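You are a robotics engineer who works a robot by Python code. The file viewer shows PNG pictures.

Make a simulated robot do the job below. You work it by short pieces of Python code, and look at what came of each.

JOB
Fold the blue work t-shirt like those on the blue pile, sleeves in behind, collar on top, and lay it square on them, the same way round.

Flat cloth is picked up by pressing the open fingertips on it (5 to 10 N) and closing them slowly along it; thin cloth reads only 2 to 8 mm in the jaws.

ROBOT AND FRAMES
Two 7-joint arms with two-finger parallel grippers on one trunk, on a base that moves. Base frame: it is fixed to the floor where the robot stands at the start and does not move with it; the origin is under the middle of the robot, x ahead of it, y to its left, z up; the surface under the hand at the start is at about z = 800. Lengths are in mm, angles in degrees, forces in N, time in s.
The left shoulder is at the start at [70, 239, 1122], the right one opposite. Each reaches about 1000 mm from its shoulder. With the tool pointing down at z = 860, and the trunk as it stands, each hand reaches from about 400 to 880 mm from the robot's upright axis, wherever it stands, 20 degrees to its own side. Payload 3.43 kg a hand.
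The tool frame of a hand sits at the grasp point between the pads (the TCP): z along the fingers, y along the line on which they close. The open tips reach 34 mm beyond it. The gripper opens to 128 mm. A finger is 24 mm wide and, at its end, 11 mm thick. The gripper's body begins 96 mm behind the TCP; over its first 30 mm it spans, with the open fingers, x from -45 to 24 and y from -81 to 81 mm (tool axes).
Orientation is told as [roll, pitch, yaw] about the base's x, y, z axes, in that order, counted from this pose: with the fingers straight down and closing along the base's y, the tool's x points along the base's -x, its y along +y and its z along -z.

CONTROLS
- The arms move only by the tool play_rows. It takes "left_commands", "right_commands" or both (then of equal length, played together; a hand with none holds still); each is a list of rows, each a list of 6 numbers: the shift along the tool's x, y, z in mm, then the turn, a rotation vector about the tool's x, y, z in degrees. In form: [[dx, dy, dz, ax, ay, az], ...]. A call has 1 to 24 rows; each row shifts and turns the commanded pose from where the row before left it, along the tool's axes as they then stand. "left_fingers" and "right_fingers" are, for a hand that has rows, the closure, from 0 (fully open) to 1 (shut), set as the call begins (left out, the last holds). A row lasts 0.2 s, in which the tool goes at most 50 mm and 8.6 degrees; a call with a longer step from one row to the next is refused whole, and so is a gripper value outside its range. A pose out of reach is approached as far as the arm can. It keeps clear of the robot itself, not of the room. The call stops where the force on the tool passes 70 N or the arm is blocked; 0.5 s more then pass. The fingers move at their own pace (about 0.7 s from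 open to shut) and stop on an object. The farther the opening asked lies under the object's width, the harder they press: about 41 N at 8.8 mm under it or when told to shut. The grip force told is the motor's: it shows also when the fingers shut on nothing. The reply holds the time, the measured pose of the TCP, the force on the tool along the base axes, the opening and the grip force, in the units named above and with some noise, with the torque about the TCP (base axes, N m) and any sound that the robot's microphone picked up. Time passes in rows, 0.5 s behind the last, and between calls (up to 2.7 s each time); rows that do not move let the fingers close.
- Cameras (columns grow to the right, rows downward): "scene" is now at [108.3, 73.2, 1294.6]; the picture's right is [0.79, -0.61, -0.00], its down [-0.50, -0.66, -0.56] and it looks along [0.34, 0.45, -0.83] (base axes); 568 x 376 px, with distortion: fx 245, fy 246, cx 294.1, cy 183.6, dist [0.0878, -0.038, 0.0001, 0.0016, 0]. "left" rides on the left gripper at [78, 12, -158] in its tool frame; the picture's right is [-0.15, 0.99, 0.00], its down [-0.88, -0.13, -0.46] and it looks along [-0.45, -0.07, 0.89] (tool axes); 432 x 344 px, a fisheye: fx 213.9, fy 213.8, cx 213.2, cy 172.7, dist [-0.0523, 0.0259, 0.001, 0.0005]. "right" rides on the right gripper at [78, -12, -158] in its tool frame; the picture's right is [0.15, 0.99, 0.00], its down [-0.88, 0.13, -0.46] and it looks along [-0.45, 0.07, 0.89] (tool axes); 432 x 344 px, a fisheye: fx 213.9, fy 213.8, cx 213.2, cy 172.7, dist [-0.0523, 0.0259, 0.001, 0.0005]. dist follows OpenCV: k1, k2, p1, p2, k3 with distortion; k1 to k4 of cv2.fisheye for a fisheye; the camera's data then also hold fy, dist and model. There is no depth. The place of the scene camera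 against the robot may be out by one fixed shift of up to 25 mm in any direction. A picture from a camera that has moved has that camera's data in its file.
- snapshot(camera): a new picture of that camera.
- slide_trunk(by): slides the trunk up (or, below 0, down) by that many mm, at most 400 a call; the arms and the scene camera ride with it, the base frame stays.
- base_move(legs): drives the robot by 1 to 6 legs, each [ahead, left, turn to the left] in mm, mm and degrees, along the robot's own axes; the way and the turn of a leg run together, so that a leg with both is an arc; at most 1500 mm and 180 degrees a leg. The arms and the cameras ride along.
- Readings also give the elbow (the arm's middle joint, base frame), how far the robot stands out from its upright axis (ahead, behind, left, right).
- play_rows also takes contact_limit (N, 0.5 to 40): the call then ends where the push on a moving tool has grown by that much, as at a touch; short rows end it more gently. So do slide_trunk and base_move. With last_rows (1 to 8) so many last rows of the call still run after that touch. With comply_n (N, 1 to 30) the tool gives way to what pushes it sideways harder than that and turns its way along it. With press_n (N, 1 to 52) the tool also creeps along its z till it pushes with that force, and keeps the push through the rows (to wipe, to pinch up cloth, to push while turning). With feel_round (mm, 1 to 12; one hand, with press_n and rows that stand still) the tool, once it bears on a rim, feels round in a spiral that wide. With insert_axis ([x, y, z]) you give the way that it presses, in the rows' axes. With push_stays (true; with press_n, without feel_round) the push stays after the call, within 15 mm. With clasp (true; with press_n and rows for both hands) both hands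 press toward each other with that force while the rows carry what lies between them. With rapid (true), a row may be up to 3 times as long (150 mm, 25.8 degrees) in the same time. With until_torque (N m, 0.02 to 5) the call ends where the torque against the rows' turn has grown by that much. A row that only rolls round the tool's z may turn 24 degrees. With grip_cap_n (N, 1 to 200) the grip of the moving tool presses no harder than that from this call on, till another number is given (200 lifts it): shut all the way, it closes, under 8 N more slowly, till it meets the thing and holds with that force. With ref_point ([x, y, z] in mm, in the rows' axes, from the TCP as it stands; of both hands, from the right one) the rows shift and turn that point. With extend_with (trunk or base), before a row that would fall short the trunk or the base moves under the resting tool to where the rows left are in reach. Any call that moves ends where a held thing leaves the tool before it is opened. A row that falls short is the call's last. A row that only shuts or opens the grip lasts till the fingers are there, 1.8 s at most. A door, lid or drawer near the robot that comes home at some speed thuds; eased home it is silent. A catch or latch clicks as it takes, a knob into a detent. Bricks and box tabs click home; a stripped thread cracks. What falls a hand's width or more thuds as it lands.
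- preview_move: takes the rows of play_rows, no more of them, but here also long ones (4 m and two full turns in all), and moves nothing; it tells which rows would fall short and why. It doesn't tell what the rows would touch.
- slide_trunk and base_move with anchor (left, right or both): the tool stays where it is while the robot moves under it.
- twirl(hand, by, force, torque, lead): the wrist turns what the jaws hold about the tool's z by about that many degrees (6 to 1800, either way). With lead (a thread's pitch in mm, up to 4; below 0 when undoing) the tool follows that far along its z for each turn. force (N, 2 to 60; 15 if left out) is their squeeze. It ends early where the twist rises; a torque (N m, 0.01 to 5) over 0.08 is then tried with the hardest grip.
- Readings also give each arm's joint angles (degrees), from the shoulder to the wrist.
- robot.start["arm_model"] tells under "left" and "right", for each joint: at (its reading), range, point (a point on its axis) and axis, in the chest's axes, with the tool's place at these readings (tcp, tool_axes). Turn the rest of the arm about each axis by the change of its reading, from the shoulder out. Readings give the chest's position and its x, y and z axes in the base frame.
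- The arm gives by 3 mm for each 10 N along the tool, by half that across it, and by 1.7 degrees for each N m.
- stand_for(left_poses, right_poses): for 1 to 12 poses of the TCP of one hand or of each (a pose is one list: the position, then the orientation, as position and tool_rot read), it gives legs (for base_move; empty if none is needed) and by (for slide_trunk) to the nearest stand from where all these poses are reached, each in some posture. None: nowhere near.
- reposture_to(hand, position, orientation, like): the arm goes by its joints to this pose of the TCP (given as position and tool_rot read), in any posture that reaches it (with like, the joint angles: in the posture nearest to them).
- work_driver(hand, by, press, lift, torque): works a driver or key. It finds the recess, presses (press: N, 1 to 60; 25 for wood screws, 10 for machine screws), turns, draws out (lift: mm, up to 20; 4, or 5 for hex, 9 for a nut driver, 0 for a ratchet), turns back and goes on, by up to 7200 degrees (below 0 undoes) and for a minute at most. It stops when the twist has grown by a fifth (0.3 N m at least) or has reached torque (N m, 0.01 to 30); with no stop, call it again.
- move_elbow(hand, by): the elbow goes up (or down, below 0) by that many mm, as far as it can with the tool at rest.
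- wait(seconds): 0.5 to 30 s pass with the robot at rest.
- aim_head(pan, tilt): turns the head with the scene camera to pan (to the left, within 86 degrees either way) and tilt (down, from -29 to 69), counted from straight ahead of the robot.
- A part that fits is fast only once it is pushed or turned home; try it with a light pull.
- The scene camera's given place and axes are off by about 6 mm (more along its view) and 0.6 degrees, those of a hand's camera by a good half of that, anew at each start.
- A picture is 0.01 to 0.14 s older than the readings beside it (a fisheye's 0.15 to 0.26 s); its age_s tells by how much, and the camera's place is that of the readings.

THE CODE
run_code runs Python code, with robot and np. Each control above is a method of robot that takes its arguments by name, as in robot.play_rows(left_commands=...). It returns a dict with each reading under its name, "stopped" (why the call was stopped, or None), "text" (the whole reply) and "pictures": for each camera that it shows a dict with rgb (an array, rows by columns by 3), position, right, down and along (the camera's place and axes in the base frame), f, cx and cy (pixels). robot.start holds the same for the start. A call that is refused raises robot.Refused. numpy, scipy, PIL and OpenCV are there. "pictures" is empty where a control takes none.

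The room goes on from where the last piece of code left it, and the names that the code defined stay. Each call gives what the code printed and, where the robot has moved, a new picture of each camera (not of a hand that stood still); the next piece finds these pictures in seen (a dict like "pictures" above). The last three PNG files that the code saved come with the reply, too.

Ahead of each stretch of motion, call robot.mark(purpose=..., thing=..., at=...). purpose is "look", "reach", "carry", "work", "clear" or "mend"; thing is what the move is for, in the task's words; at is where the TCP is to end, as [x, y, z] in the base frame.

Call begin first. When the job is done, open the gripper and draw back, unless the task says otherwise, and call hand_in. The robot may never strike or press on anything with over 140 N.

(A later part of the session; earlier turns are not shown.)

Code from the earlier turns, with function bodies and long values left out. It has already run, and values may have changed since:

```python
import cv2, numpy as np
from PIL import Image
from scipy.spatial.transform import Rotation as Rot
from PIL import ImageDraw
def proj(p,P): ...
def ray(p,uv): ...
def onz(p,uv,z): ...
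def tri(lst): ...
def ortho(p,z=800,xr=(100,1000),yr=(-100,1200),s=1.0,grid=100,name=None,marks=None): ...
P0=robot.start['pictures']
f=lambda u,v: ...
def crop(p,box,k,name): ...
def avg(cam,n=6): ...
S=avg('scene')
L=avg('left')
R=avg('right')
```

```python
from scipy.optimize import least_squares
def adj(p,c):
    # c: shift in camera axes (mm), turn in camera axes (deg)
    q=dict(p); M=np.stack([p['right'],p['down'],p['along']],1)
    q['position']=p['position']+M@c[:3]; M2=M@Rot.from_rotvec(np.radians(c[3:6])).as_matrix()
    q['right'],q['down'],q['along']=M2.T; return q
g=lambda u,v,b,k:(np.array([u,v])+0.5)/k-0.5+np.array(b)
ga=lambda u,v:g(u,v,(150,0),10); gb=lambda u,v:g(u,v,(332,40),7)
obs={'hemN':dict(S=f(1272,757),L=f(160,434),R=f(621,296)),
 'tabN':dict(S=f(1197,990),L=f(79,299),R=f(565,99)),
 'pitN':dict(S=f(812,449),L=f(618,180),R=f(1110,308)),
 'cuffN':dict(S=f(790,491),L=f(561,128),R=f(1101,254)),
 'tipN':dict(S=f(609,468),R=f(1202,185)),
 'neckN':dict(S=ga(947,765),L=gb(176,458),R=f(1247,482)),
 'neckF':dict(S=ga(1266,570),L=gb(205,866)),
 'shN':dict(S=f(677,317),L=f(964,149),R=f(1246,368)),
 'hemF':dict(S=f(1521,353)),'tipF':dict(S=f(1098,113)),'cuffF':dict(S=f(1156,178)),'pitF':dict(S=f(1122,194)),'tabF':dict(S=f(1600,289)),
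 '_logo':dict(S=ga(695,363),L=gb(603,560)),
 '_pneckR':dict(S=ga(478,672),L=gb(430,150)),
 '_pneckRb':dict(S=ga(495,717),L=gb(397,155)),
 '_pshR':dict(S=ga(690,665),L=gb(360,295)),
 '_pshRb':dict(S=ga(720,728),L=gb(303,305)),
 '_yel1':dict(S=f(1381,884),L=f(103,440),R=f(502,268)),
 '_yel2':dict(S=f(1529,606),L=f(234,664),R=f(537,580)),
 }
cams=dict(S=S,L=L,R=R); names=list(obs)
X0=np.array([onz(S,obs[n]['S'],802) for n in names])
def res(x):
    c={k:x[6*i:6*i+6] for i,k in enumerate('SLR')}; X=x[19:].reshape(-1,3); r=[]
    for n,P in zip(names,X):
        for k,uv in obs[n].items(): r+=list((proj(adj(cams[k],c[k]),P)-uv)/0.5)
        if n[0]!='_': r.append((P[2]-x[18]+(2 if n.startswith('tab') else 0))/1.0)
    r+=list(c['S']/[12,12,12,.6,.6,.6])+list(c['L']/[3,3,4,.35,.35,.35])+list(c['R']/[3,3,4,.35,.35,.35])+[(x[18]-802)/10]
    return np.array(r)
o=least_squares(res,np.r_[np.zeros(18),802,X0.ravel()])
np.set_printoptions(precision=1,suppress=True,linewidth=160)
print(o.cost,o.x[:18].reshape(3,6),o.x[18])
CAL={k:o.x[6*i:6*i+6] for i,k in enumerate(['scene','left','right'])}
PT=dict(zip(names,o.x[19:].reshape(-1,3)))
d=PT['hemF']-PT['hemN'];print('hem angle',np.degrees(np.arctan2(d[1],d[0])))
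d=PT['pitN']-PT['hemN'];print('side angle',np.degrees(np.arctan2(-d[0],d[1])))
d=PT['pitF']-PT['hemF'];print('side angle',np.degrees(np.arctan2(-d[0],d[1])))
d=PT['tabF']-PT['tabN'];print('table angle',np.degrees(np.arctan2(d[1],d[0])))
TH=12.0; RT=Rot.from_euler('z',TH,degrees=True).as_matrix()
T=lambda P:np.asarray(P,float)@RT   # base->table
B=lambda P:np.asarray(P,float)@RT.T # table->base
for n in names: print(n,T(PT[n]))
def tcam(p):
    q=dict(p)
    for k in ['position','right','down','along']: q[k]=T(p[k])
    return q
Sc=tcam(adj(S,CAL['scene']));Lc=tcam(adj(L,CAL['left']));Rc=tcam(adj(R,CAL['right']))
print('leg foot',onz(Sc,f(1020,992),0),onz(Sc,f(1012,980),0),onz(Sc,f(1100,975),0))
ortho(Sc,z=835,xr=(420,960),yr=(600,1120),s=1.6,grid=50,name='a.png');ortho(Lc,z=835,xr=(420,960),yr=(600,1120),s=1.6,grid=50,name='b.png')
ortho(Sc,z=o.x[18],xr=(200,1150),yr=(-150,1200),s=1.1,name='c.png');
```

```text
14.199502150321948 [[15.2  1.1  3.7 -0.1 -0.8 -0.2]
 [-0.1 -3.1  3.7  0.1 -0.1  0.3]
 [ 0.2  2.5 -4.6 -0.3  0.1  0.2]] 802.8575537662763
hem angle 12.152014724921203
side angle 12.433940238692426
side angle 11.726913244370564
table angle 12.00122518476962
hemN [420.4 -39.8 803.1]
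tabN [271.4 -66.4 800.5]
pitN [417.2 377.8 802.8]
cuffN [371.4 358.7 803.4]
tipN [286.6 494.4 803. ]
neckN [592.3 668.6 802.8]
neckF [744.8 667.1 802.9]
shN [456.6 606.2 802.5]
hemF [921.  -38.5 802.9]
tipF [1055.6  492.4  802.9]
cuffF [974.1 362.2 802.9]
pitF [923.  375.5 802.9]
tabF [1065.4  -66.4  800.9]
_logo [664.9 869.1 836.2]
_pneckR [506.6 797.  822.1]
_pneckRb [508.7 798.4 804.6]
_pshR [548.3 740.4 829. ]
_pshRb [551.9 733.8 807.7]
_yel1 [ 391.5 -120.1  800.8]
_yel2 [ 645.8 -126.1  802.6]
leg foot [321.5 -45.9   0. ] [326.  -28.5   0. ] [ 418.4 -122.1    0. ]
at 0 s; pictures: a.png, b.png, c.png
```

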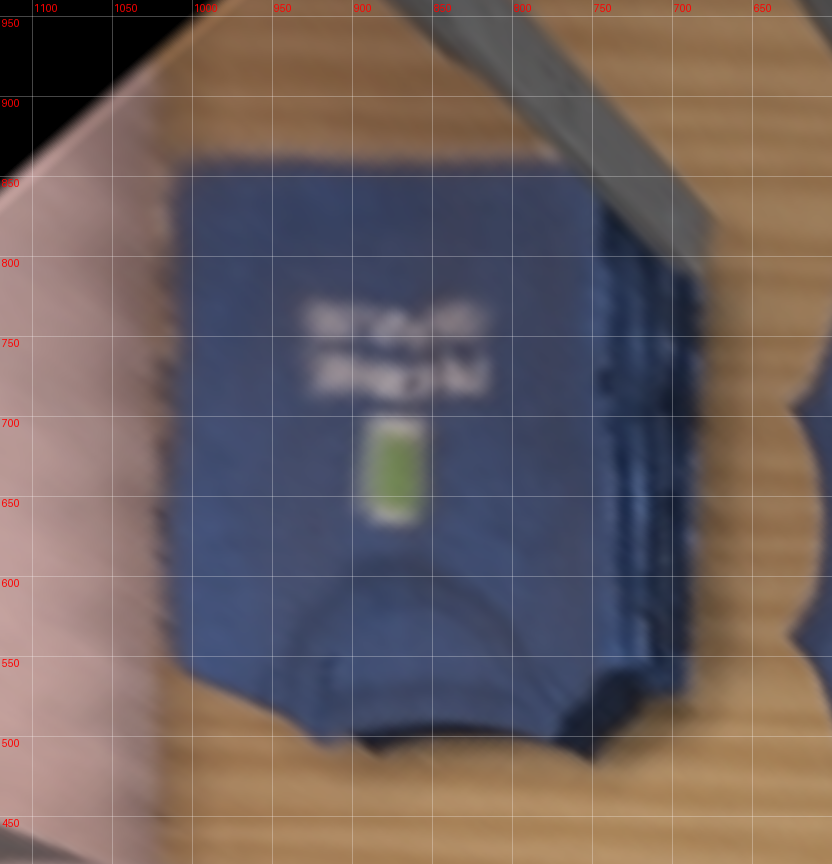

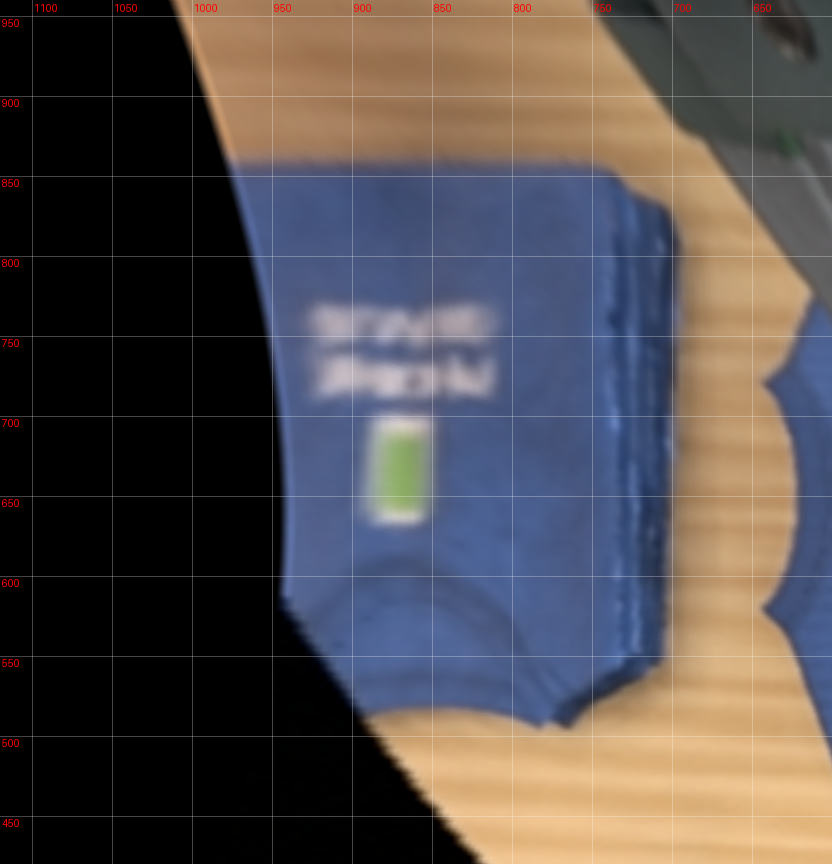

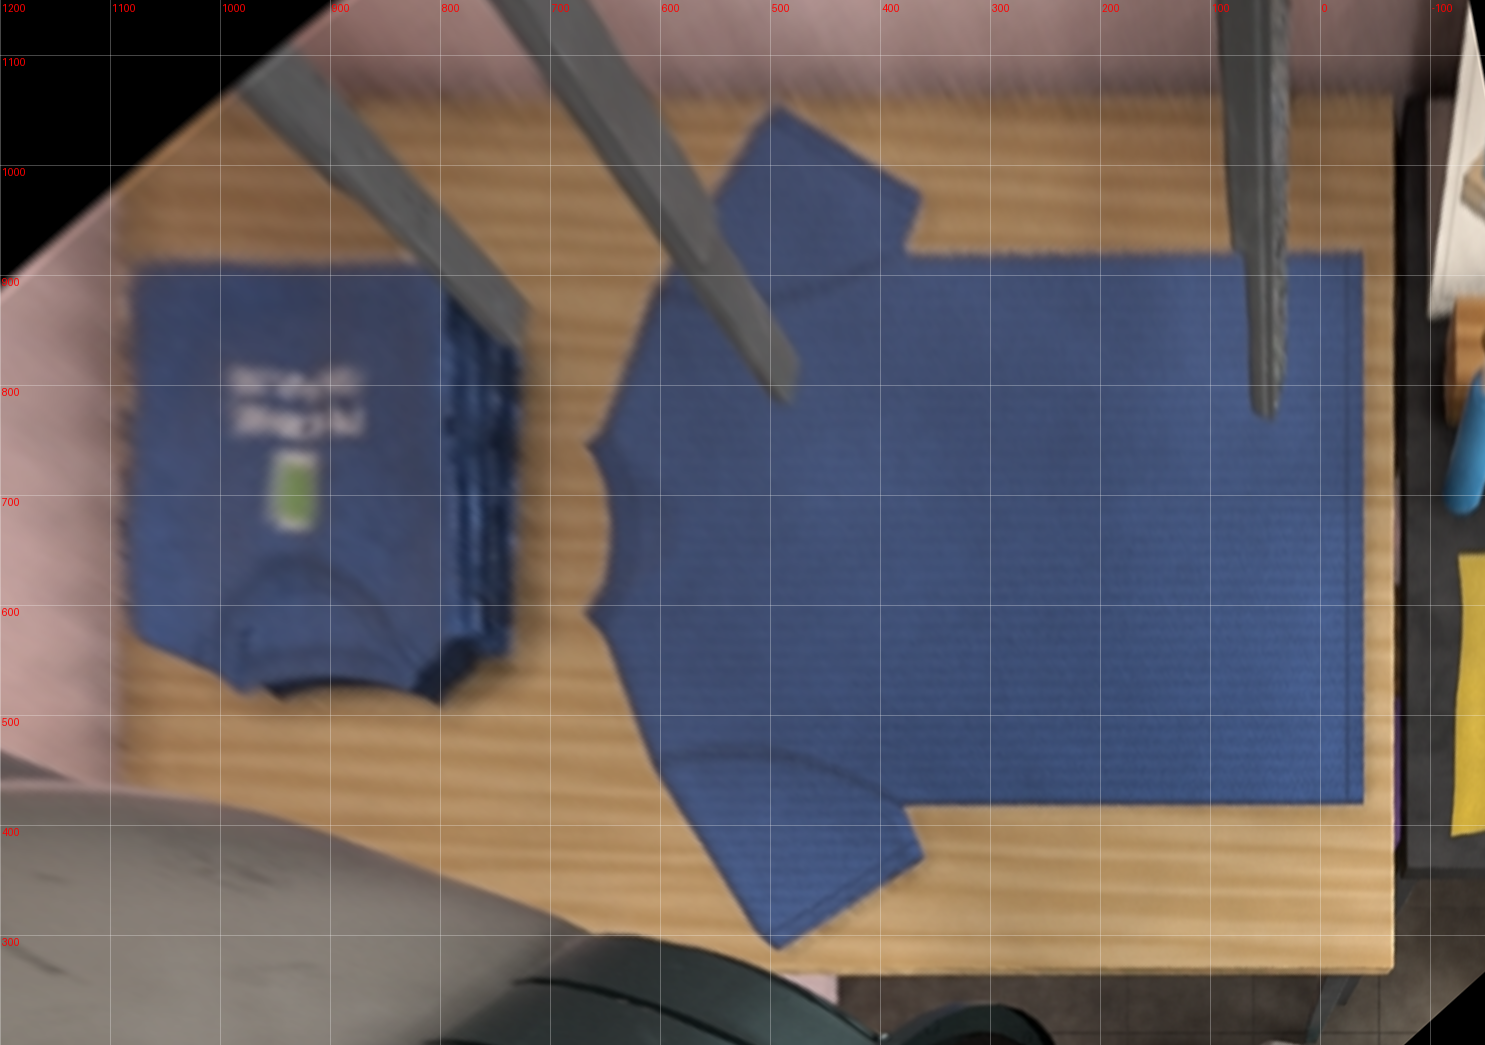

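```python
R0=np.diag([-1.,1,-1])
def rpy2R(r): return Rot.from_euler('xyz',r,degrees=True).as_matrix()@R0
def R2rpy(M): return Rot.from_matrix(M@R0).as_euler('xyz',degrees=True)
def rv(ax,a): return Rot.from_rotvec(np.radians(a)*np.array(ax,float)/np.linalg.norm(ax)).as_matrix()
def ori(yaw=0,tu=0,tv=0):
    # table frame: yaw, then fingers lean to +u by tu, to +v by tv
    return rv([1,0,0],tv)@rv([0,1,0],-tu)@rv([0,0,1],yaw)@R0
ST=dict(robot.start)
def upd(r):
    for k,v in r.items():
        if k not in('pictures','text'): ST[k]=v
    return r
def pose(h): return T(ST[h+'_position']),RT.T@rpy2R(ST[h+'_tool_rot'])
def torows(p0,M0,path):
    rows=[]
    for p,M in path:
        rows.append([float(a) for a in list(M0.T@(p-p0))+list(np.degrees(Rot.from_matrix(M0.T@M).as_rotvec()))]); p0,M0=p,M
    return rows
from scipy.interpolate import PchipInterpolator,CubicSpline
from scipy.spatial.transform import Slerp
def mkpath(wps,n,ts=None,ease=0.6):
    P=np.array([w[0] for w in wps],float); Rs=Rot.from_matrix([w[1] for w in wps])
    if ts is None:
        d=np.maximum(np.linalg.norm(np.diff(P,axis=0),axis=1)/50,np.degrees((Rs[:-1].inv()*Rs[1:]).magnitude())/8.6)+1e-3
        ts=np.r_[0,np.cumsum(d)]
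    ts=np.array(ts,float)/ts[-1]; s=np.arange(1,n+1)/n; s=(1-ease)*s+ease*(3*s*s-2*s**3); s=np.clip(s,0,1)
    return list(zip(PchipInterpolator(ts,P)(s),Slerp(ts,Rs)(s).as_matrix()))
def rowsfor(h,wps,n,ts=None,ease=0.6):
    p,M=pose(h); return torows(p,M,mkpath([(p,M)]+[(np.array(a,float),b) for a,b in wps],n,ts,ease))
def show():
    for h in('left','right'):
        p,M=pose(h); print(h,'T',p,'rpy',R2rpy(M),'F',T(ST[h+'_force']),'open',ST[h+'_opening'],'grip',ST[h+'_grip_force'],'elb',T(ST[h+'_elbow']),'q',np.round(ST[h+'_joint angles']))
    print('t',ST['clock'],'stopped',ST['stopped'],'base',T(list(ST['robot x, y, heading'][:2])+[0])[:2],ST['robot x, y, heading'][2]-TH,'chest z',ST['chest position'][2])
def clo(w): return float(np.clip(1-w/128,0,1))
AM=robot.start['arm_model']
def fk(h,q):
    m=AM[h]; Rm=np.eye(3); t=np.zeros(3); pts=[]
    for i in range(7):
        a=np.array(m['axis'][i]);c=np.array(m['point'][i]); pts.append(Rm@c+t)
        Ri=rv(a,q[i]-m['at'][i]); t=Rm@(c-Ri@c)+t; Rm=Rm@Ri
    return Rm@np.array(m['tcp'])+t,Rm@np.array(m['tool_axes']).T,np.array(pts)
def ik(h,p,M,q0,base,w=0.02):
    # base=(u,v,heading,chest z) in table frame
    C=rv([0,0,1],base[2]); c=np.array([base[0],base[1],base[3]])+C@[3.6,0,0]
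    pc=C.T@(np.array(p)-c); Mc=C.T@M; rg=np.array(AM[h]['range'])
    def r(q):
        a,b,_=fk(h,q); return np.r_[a-pc,np.degrees(Rot.from_matrix(b@Mc.T).as_rotvec())*4,w*(q-q0)]
    o=least_squares(r,np.clip(q0,rg[:,0]+3.1,rg[:,1]-3.1),bounds=(rg[:,0]+3,rg[:,1]-3))
    return o.x,np.linalg.norm(o.fun[:6]),fk(h,o.x)[2]@C.T+c
for h in('left','right'):
    P=np.array(AM[h]['point']); print(h,np.linalg.norm(P[3]-P[1]),np.linalg.norm(P[5]-P[3]))
def prev(**k):
    r=robot.preview_move(**k); print(r['text'])
for yl in(-90,90):
    print('left',yl); prev(left_commands=rowsfor('left',[([320,487,880],ori(yl)),([320,487,836],ori(yl)),([520,487,1000],ori(yl)),([730,487,850],ori(yl))],24,ease=0))
for yr in(-90,90):
    print('right',yr); prev(right_commands=rowsfor('right',[([445,-22,880],ori(yr)),([445,-22,836],ori(yr)),([520,-22,890],ori(yr)),([600,-22,850],ori(yr,-25))],24,ease=0))
print('bottle',tri([(Sc,f(1660,470)),(Rc,f(540,640))]),onz(Sc,f(1555,560),802),onz(Sc,f(1580,420),802))
```

```text
left 429.59582167428033 338.10445131645344
right 429.6283393818429 338.1771429295599
left -90
every row is in reach
left 90
every row is in reach
right -90
every row is in reach
right 90
right hand would fall short: row 16, 17, 18, 19, 20, 21, 22, 23, 24 (row 16: joint 7 at its end (1 is at the shoulder); short by 7.0 mm and 2.0 degrees; another posture of the arm reaches the last pose; with extend_with the robot looks for a place from which the rows are in reach)
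bottle (array([ 556.2,  -83. , 1000.5]), [array([0.9, 0.5]), array([0.8, 0.1])]) [ 700.9 -128.   802. ] [ 865.8 -101.2  802. ]
at 0 s; pictures: scene
```

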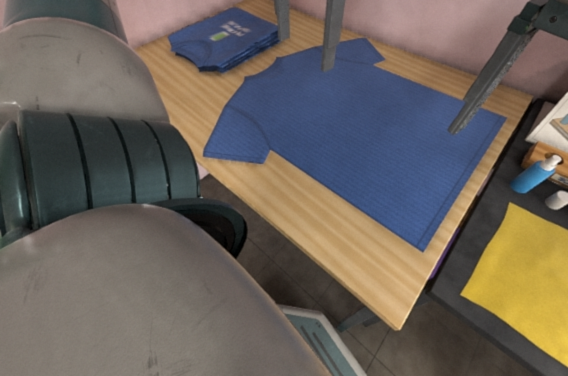

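```python
def play(**k):
    r=upd(robot.play_rows(**k)); 
    if r['stopped']: print('STOP',r['stopped'])
    return r
def mark(purpose,thing,p): robot.mark(purpose=purpose,thing=thing,at=[float(round(a)) for a in B(p)])
mark('reach','blue work t-shirt: near sleeve and hem corner',[322,488,865])
r=play(left_commands=rowsfor('left',[([335,480,905],ori(-80)),([322,488,865],ori(-90))],15),
       right_commands=rowsfor('right',[([444,-18,905],ori(-80)),([445,-22,865],ori(-90))],15),left_fingers=clo(46),right_fingers=clo(42))
show()
def cam(k,n=3):
    p=avg(k,n); return tcam(adj(p,CAL[k]))
Lc=cam('left');Rc=cam('right')
ortho(Lc,z=803,xr=(240,460),yr=(330,620),s=3,grid=20,name='a.png');ortho(Rc,z=803,xr=(340,560),yr=(-120,100),s=3,grid=20,name='b.png');
```

```text
left T [321.1 487.3 865.5] rpy [  0.   -0.1 -90.1] F [ 0.2 -0.4 -0.4] open 46.2 grip 0.1 elb [  15.3  634.7 1081. ] q [100. 121. -99. 140.  87. -94. -58.]
right T [443.8 -22.4 865.8] rpy [ -0.1   0.  -90.2] F [-1.  -0.6  0.2] open 41.6 grip 0.0 elb [ 431.  -353.3 1182. ] q [  99.    6. -102.  114.  -86.   76.    4.]
t 4.5 stopped None base [0.6 1.9] -12.3 chest z 1120.9
at 4 s; pictures: scene, right, left, a.png, b.png
```

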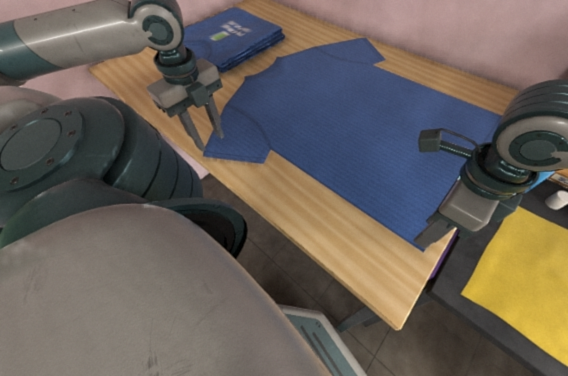

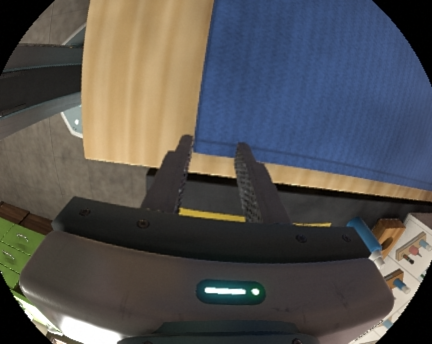

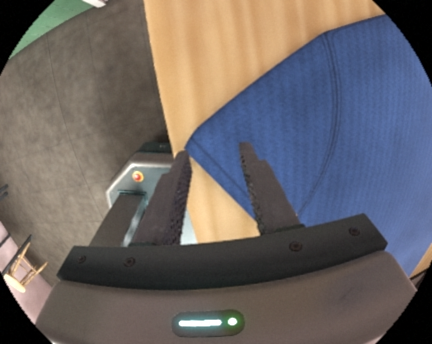

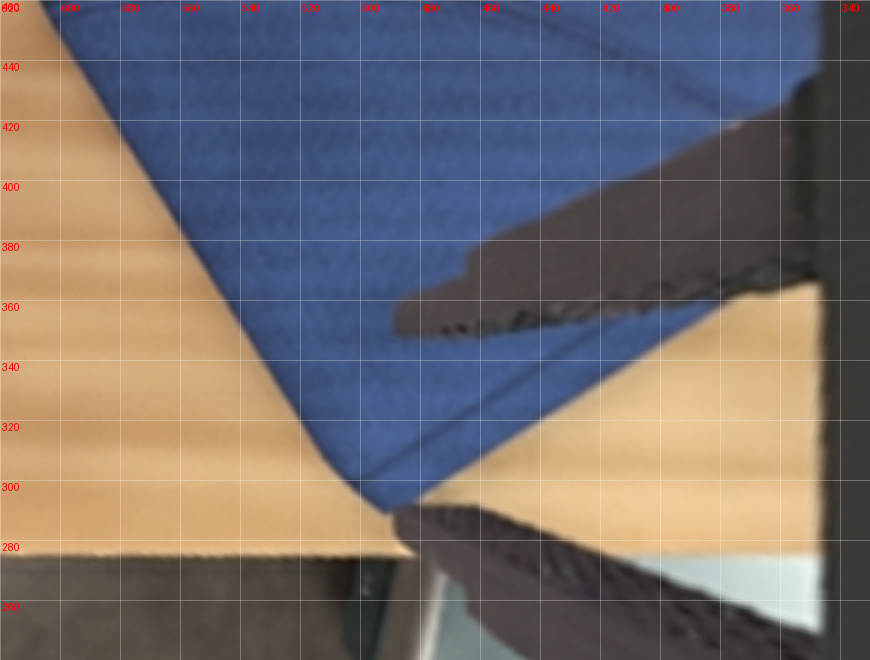

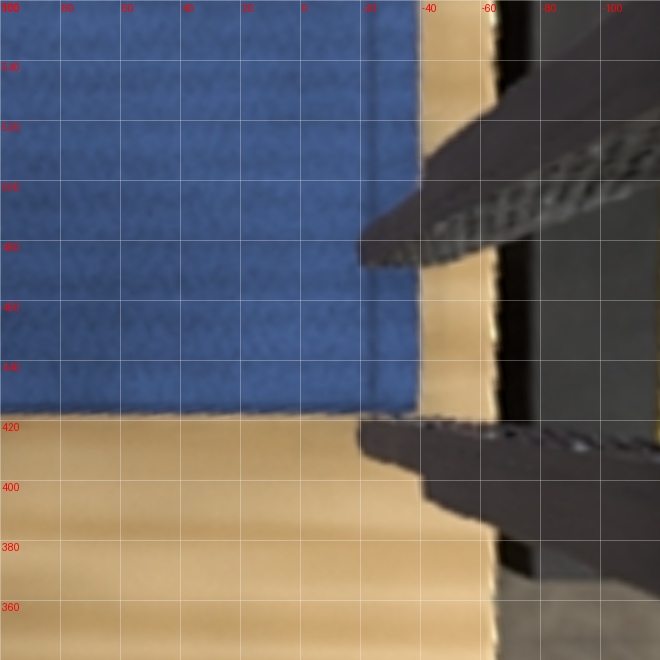

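```python
mark('reach','blue work t-shirt: near sleeve and hem corner',[322,490,836])
r=play(left_commands=rowsfor('left',[([322,490,842],ori(-90))],4),right_commands=rowsfor('right',[([448,-22,842],ori(-90))],4))
show()
Z=[[0.]*6]
r=play(left_commands=Z*5,right_commands=Z*5,press_n=7)
print(r['text']);show()
```

```text
left T [322.7 489.9 841.7] rpy [ -0.1  -0.1 -90.1] F [0.1 0.1 0.2] open 46.2 grip 0.0 elb [  15.3  634.7 1079. ] q [ 100.  121. -104.  139.   83.  -91.  -59.]
right T [447.6 -22.4 841.9] rpy [  0.1   0.3 -89.7] F [-0.5  0.  -0.6] open 41.6 grip 0.0 elb [ 433.3 -351.8 1165. ] q [  97.    6. -104.  113.  -89.   75.    4.]
t 5.9 stopped None base [0.6 1.9] -12.3 chest z 1121.2
clock: 7.2
left_position: [213.7, 545.9, 836.0]
left_tool_rot: [0.0, -0.1, -78.1]
left_force: [-0.2, 0.8, 9.2]
left_mean force: [0.07, 0.17, 1.73]
left_moment: [0.03, 0.13, 0.0]
left_opening: 46.2
left_grip_force: 0.2
left_joint angles: [100.1, 120.6, -105.2, 139.0, 81.8, -89.6, -59.0]
left_elbow: [-116.0, 624.0, 1080.0]
right_position: [442.7, 71.0, 836.9]
right_tool_rot: [0.4, 0.3, -77.7]
right_force: [-1.1, -0.5, 7.1]
right_mean force: [-0.53, -0.69, 3.04]
right_moment: [0.0, -0.09, -0.03]
right_opening: 41.4
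right_grip_force: 0.0
right_joint angles: [96.4, 6.1, -104.5, 112.9, -89.9, 74.6, 3.7]
right_elbow: [498.0, -253.0, 1161.0]
left joints allow a turn about the tool's z of: [110.0, -230.0]
right joints allow a turn about the tool's z of: [170.0, -170.0]
trunk travel left (down, up): [-602.0, 338.0]
robot x, y, heading: [0.2, 2.0, -0.3]
stands out: [570.0, 300.0, 700.0, 330.0]
chest position: [1.3, 1.6, 1121.5]
chest axes: [[1.0, 0.0001, -0.0012], [-0.0001, 1.0, -0.0013], [0.0012, 0.0013, 1.0]]
head pan, tilt: [52.5, 55.6]
left T [322.5 489.5 836. ] rpy [  0.   -0.1 -90.1] F [-0.   0.8  9.2] open 46.2 grip 0.2 elb [  16.3  634.5 1080. ] q [ 100.  121. -105.  139.   82.  -90.  -59.]
right T [447.8 -22.6 836.9] rpy [  0.4   0.3 -89.7] F [-1.2 -0.3  7.1] open 41.4 grip 0.0 elb [ 434.5 -351.  1161. ] q [  96.    6. -104.  113.  -90.   75.    4.]
t 7.2 stopped None base [0.6 1.9] -12.3 chest z 1121.5
at 7 s; pictures: scene, right, left
```

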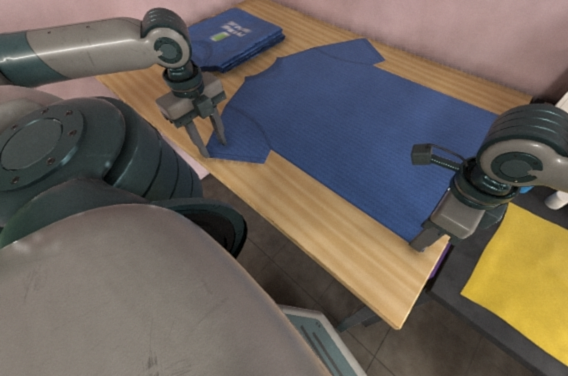

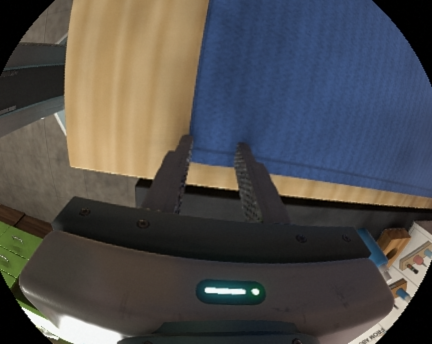

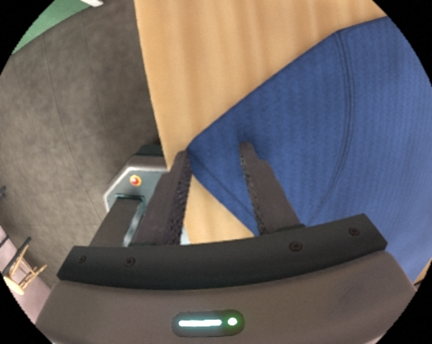

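```python
mark('work','blue work t-shirt: pinch the near side',[322,490,836])
r=play(left_commands=Z*7,right_commands=Z*7,press_n=7,left_fingers=1,right_fingers=1,grip_cap_n=40)
show()
def big(name,ks=('left','right'),box=(130,70,300,230),k=4):
    ims=[Image.fromarray(robot.snapshot(camera=c)['pictures'][c]['rgb']).crop(box) for c in ks]
    ims=[i.resize((i.width*k,i.height*k),Image.BICUBIC) for i in ims]
    Image.fromarray(np.hstack([np.array(i) for i in ims])).save(name)
big('a.png')
```

```text
left T [322.8 489.7 836.2] rpy [  0.3  -0.1 -90. ] F [1.8 0.1 6.2] open 3.6 grip 29.5 elb [  14.3  634.9 1081. ] q [ 100.  121. -105.  139.   82.  -89.  -59.]
right T [448.9 -21.9 837.1] rpy [  0.2  -0.1 -89.7] F [ 1.2 -1.1  7. ] open 4.0 grip 40.9 elb [ 434.9 -349.1 1162. ] q [  96.    6. -104.  112.  -90.   75.    4.]
t 10.1 stopped None base [0.6 1.9] -12.3 chest z 1121.2
at 10 s; pictures: scene, right, left, a.png
```

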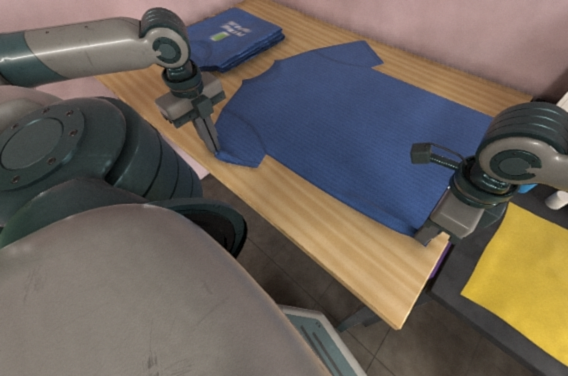

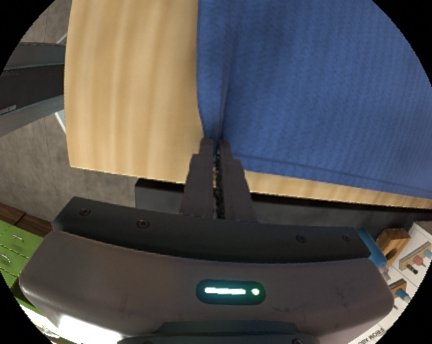

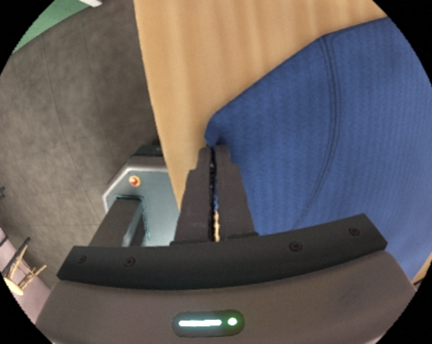

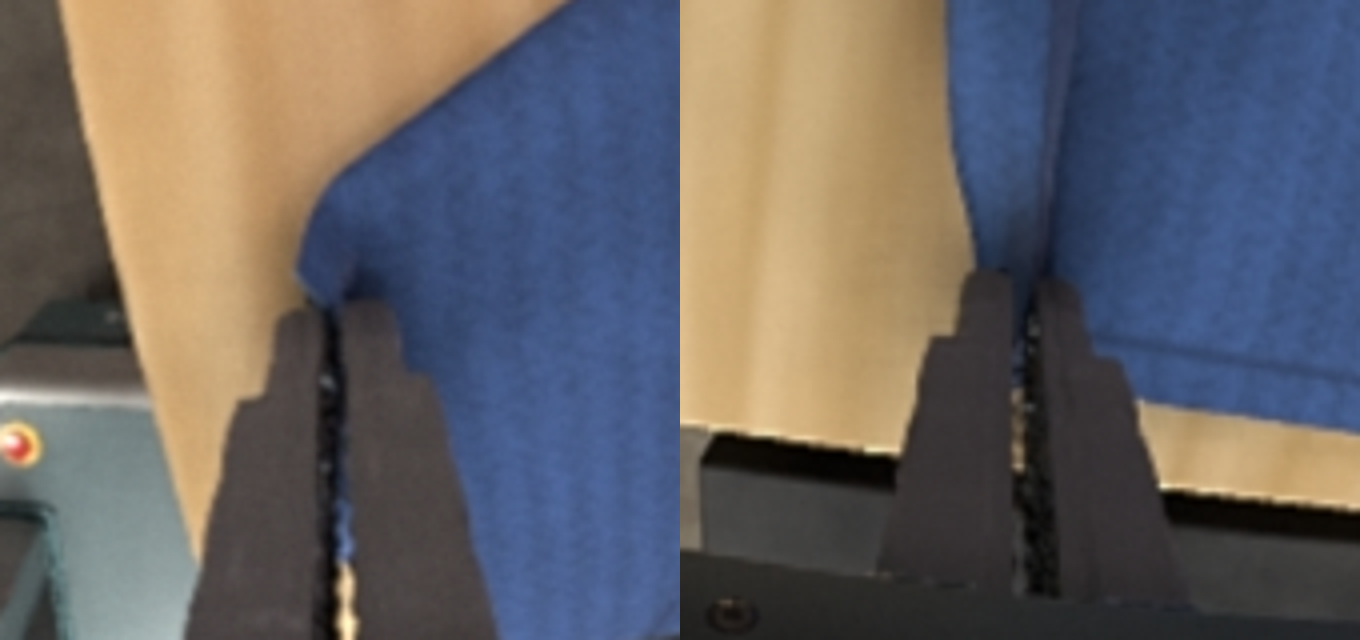

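```python
Sc=cam('scene',5);Lc=cam('left');Rc=cam('right')
ortho(Sc,z=803,xr=(240,1100),yr=(-120,800),s=1.4,grid=50,name='a.png')
ortho(Lc,z=803,xr=(240,900),yr=(300,800),s=1.6,grid=50,name='b.png');ortho(Rc,z=803,xr=(300,1050),yr=(-200,300),s=1.6,grid=50,name='c.png');
```

```text
at 10 s; pictures: a.png, b.png, c.png
```

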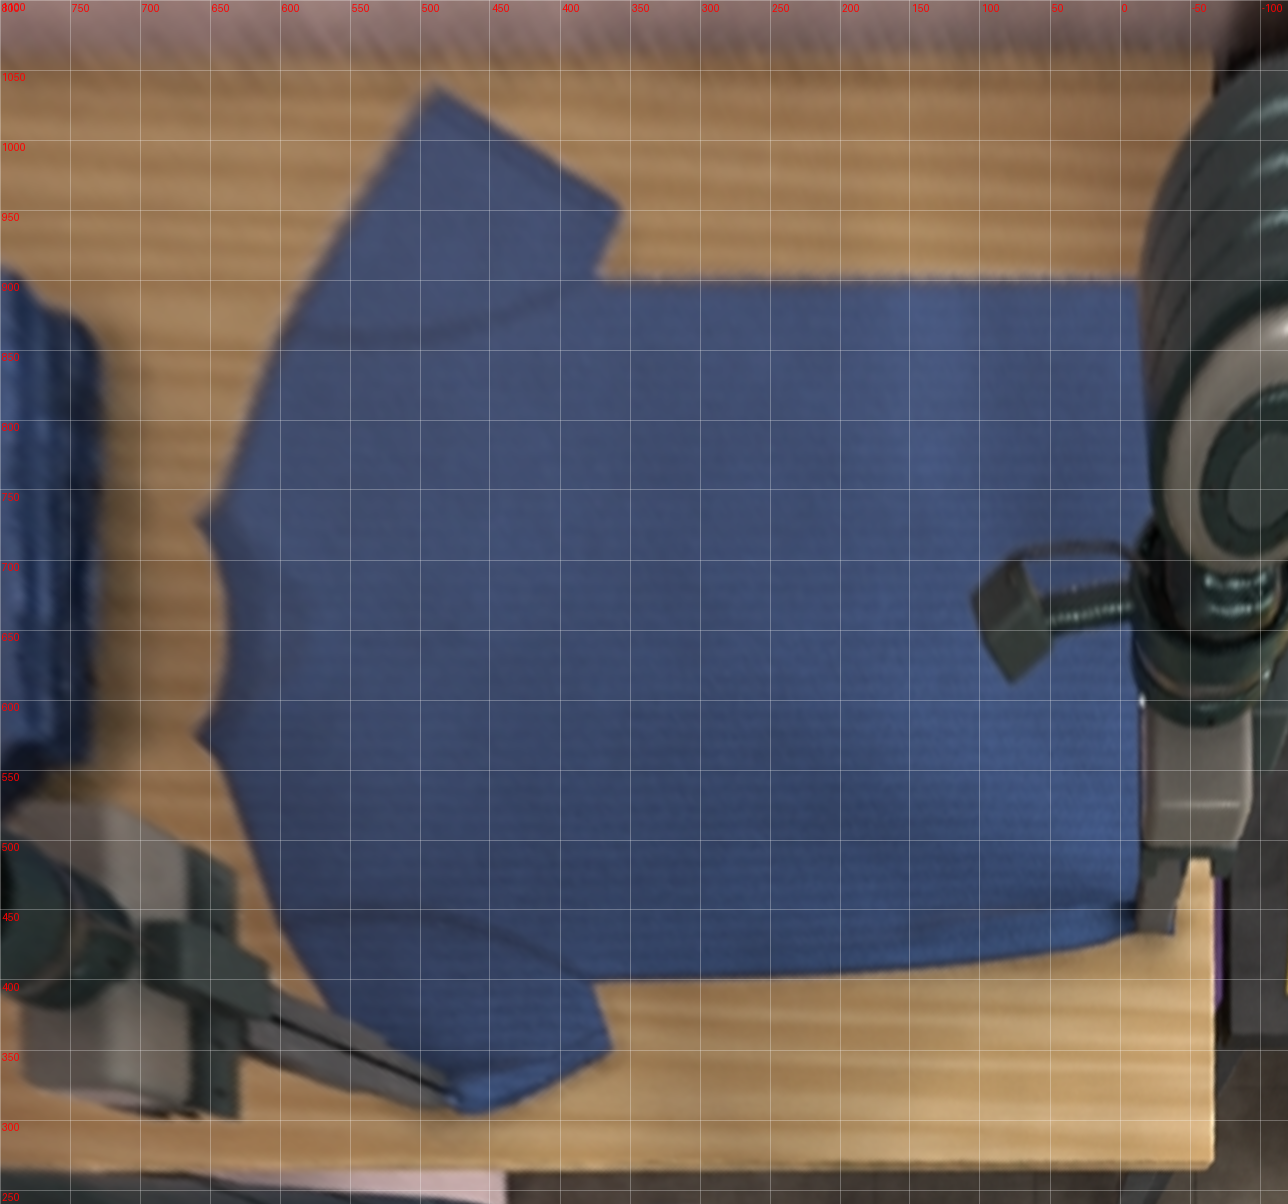

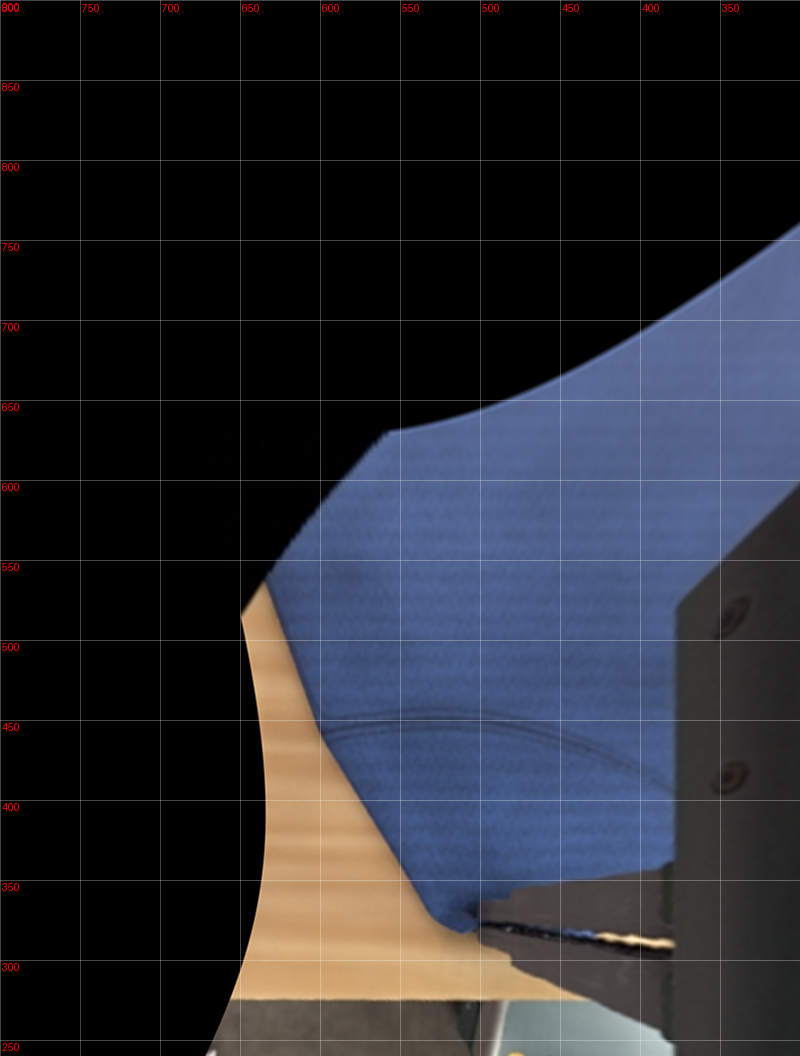

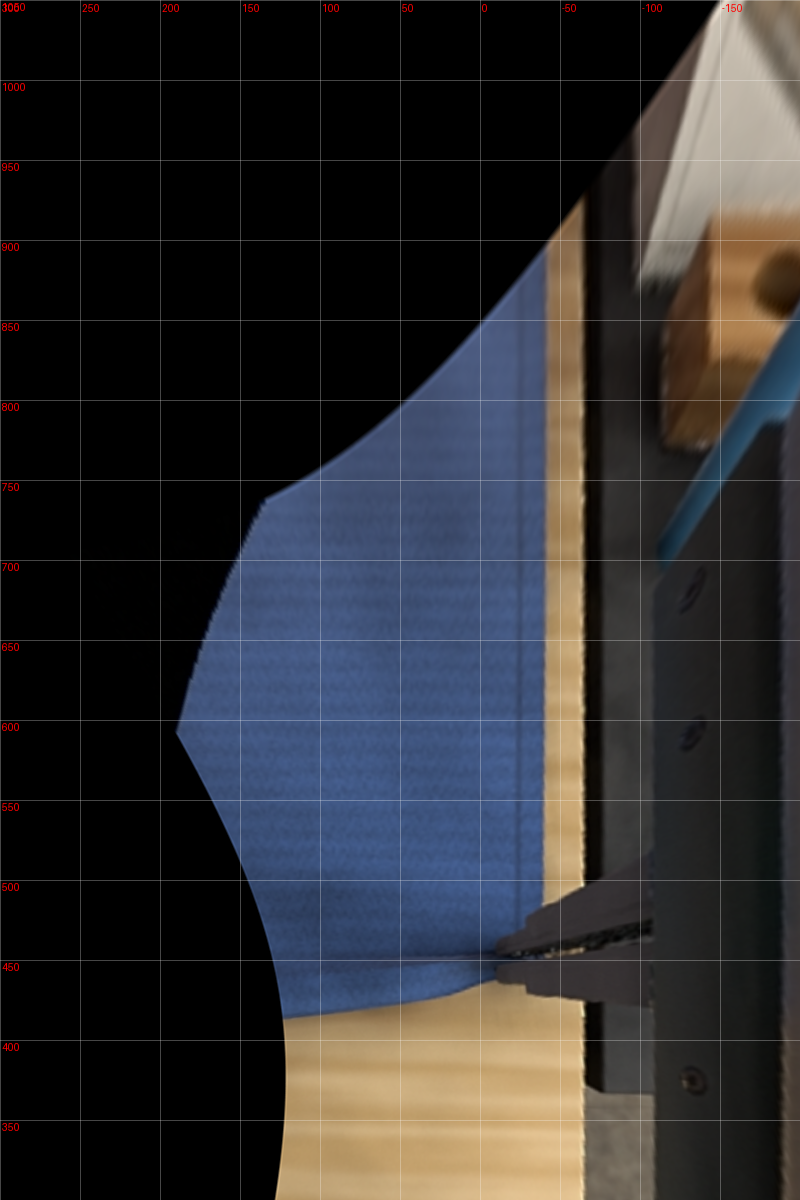

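```python
ZT=802.5
def tp(u,v,h,M): return (np.array([u,v,ZT+h])-34*M[:,2],M)   # pose from fingertip place
M=ori(-90)
wl=[tp(305,490,14,M),tp(250,490,20,M),tp(235,490,26,M),tp(285,490,108,M),tp(400,490,162,ori(-90,-8))]
wr=[tp(431,-22,12,M),tp(376,-22,16,M),tp(360,-22,22,M),tp(381,-22,44,M),tp(414,-22,56,ori(-90,-8))]
ts=[0,1,2.6,3.6,5.6,8]
lr=rowsfor('left',wl,22,ts,0.4);rr=rowsfor('right',wr,22,ts,0.4)
prev(left_commands=lr,right_commands=rr)
```

```text
left hand would fall short: row 7, 8, 9 (row 7: joint 4 at its end (1 is at the shoulder); short by 13.0 mm and 0.0 degrees; another posture of the arm reaches the last pose; with extend_with the robot looks for a place from which the rows are in reach)
at 10 s; pictures: scene
```

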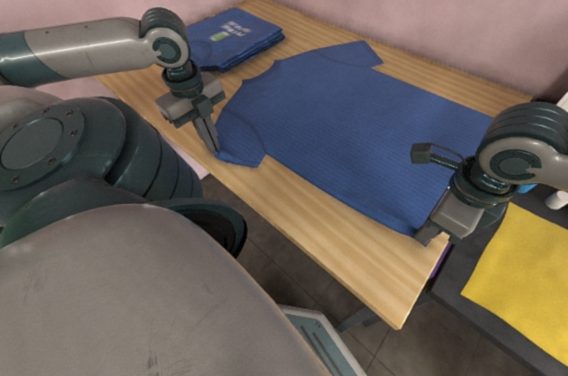

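```python
wl=[tp(305,490,14,ori(-90,-4)),tp(250,490,20,ori(-90,-15)),tp(235,490,26,ori(-90,-17)),tp(285,490,108,ori(-90,-17)),tp(400,490,162,ori(-90,-17))]
lr=rowsfor('left',wl,22,ts,0.4)
t=robot.preview_move(left_commands=lr,right_commands=rr)['text'];print(t)
if 'every row' in t:
    mark('work','blue work t-shirt: fold the near side in',wl[-1][0])
    r=play(left_commands=lr,right_commands=rr);show()
    Sc=cam('scene',5);ortho(Sc,z=803,xr=(240,1100),yr=(-120,800),s=1.4,grid=50,name='a.png')
```

```text
every row is in reach
left T [410.  490.  993.6] rpy [-17.2   0.1 -89.9] F [-0.  -0.7 -0.9] open 3.4 grip 28.2 elb [ 172.   636.1 1214. ] q [  37.  105.  -31.  118.  112. -104.  -57.]
right T [417.4 -22.5 889.1] rpy [ -8.    0.3 -89.9] F [-1.1  0.  -0.1] open 4.0 grip 40.2 elb [ 429.9 -358.2 1181. ] q [ 99.   7. -99. 113. -77.  79.   1.]
t 15.0 stopped None base [0.6 1.9] -12.3 chest z 1121.3
at 15 s; pictures: scene, right, left, a.png
```

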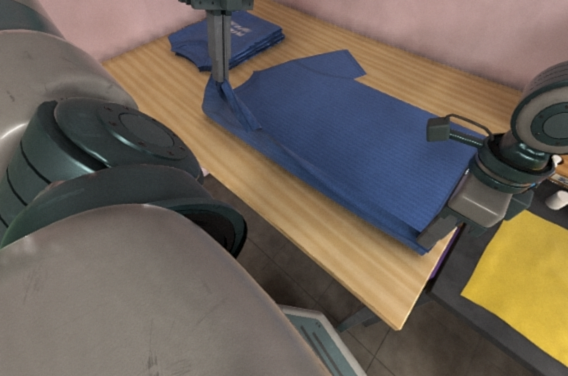

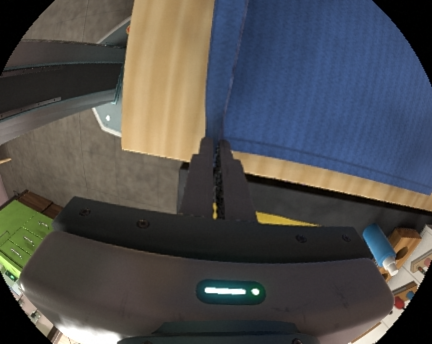

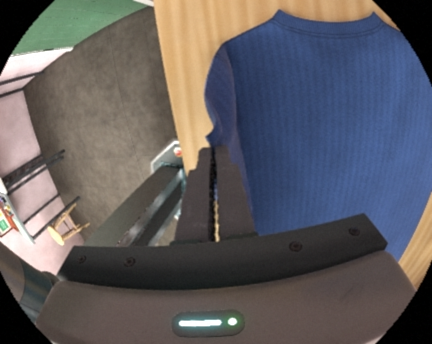

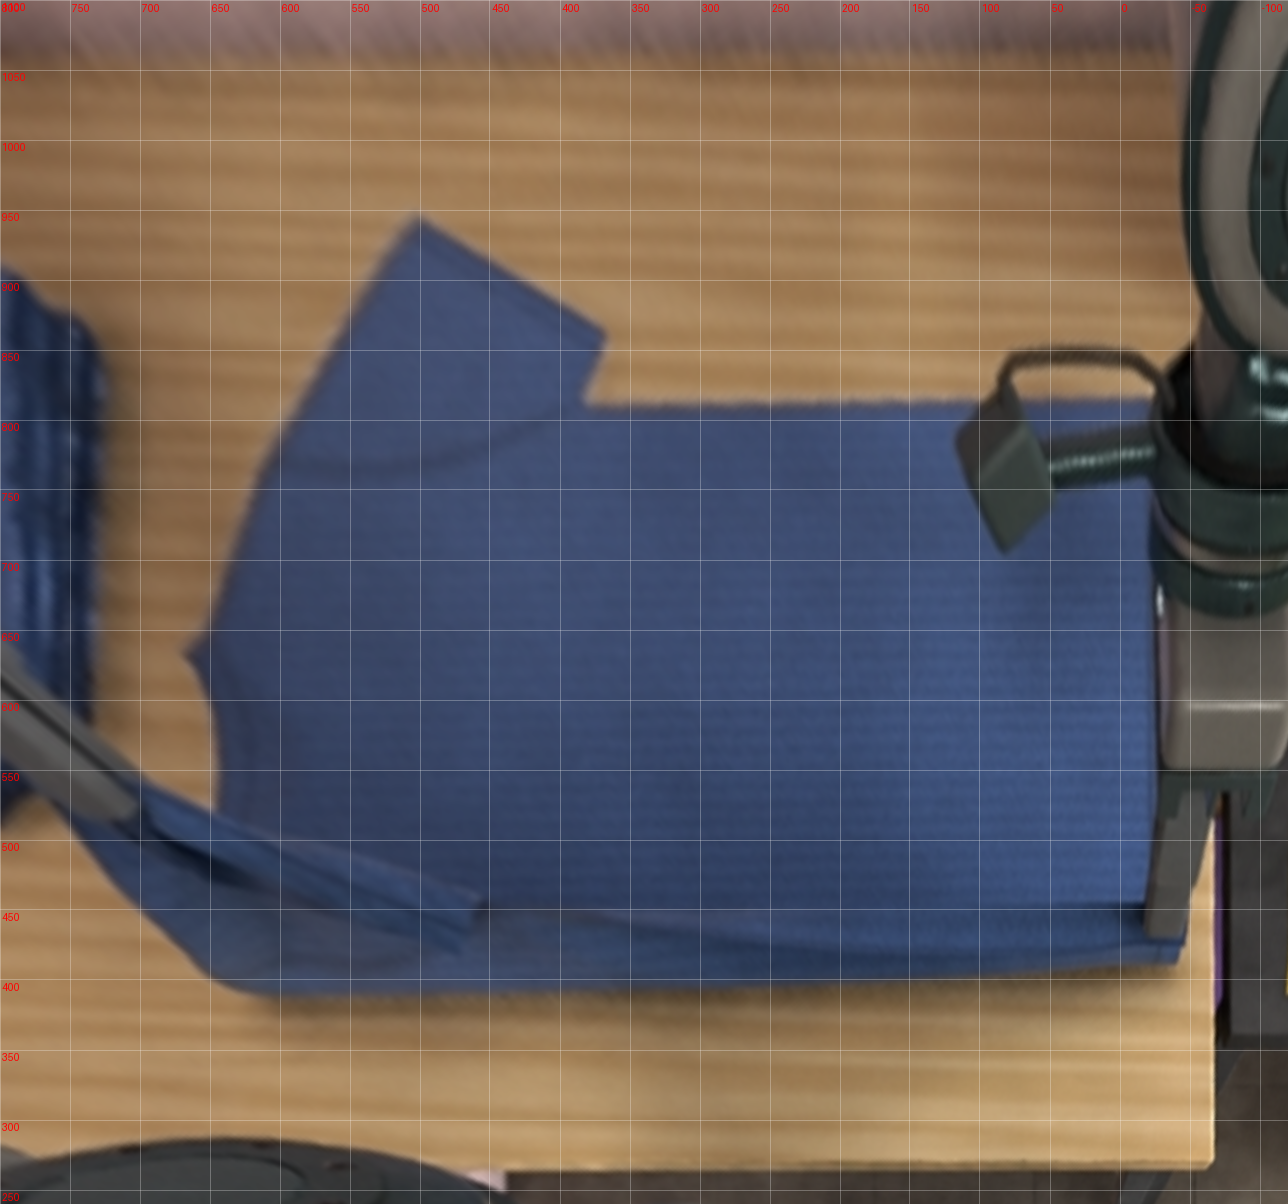

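```python
Lc=cam('left');Rc=cam('right')
crop(Sc,(170,40,450,270),5,'a.png');crop(Lc,(150,0,400,260),4,'b.png');crop(Rc,(130,0,330,200),4,'c.png')
```

```text
at 15 s; pictures: a.png, b.png, c.png
```

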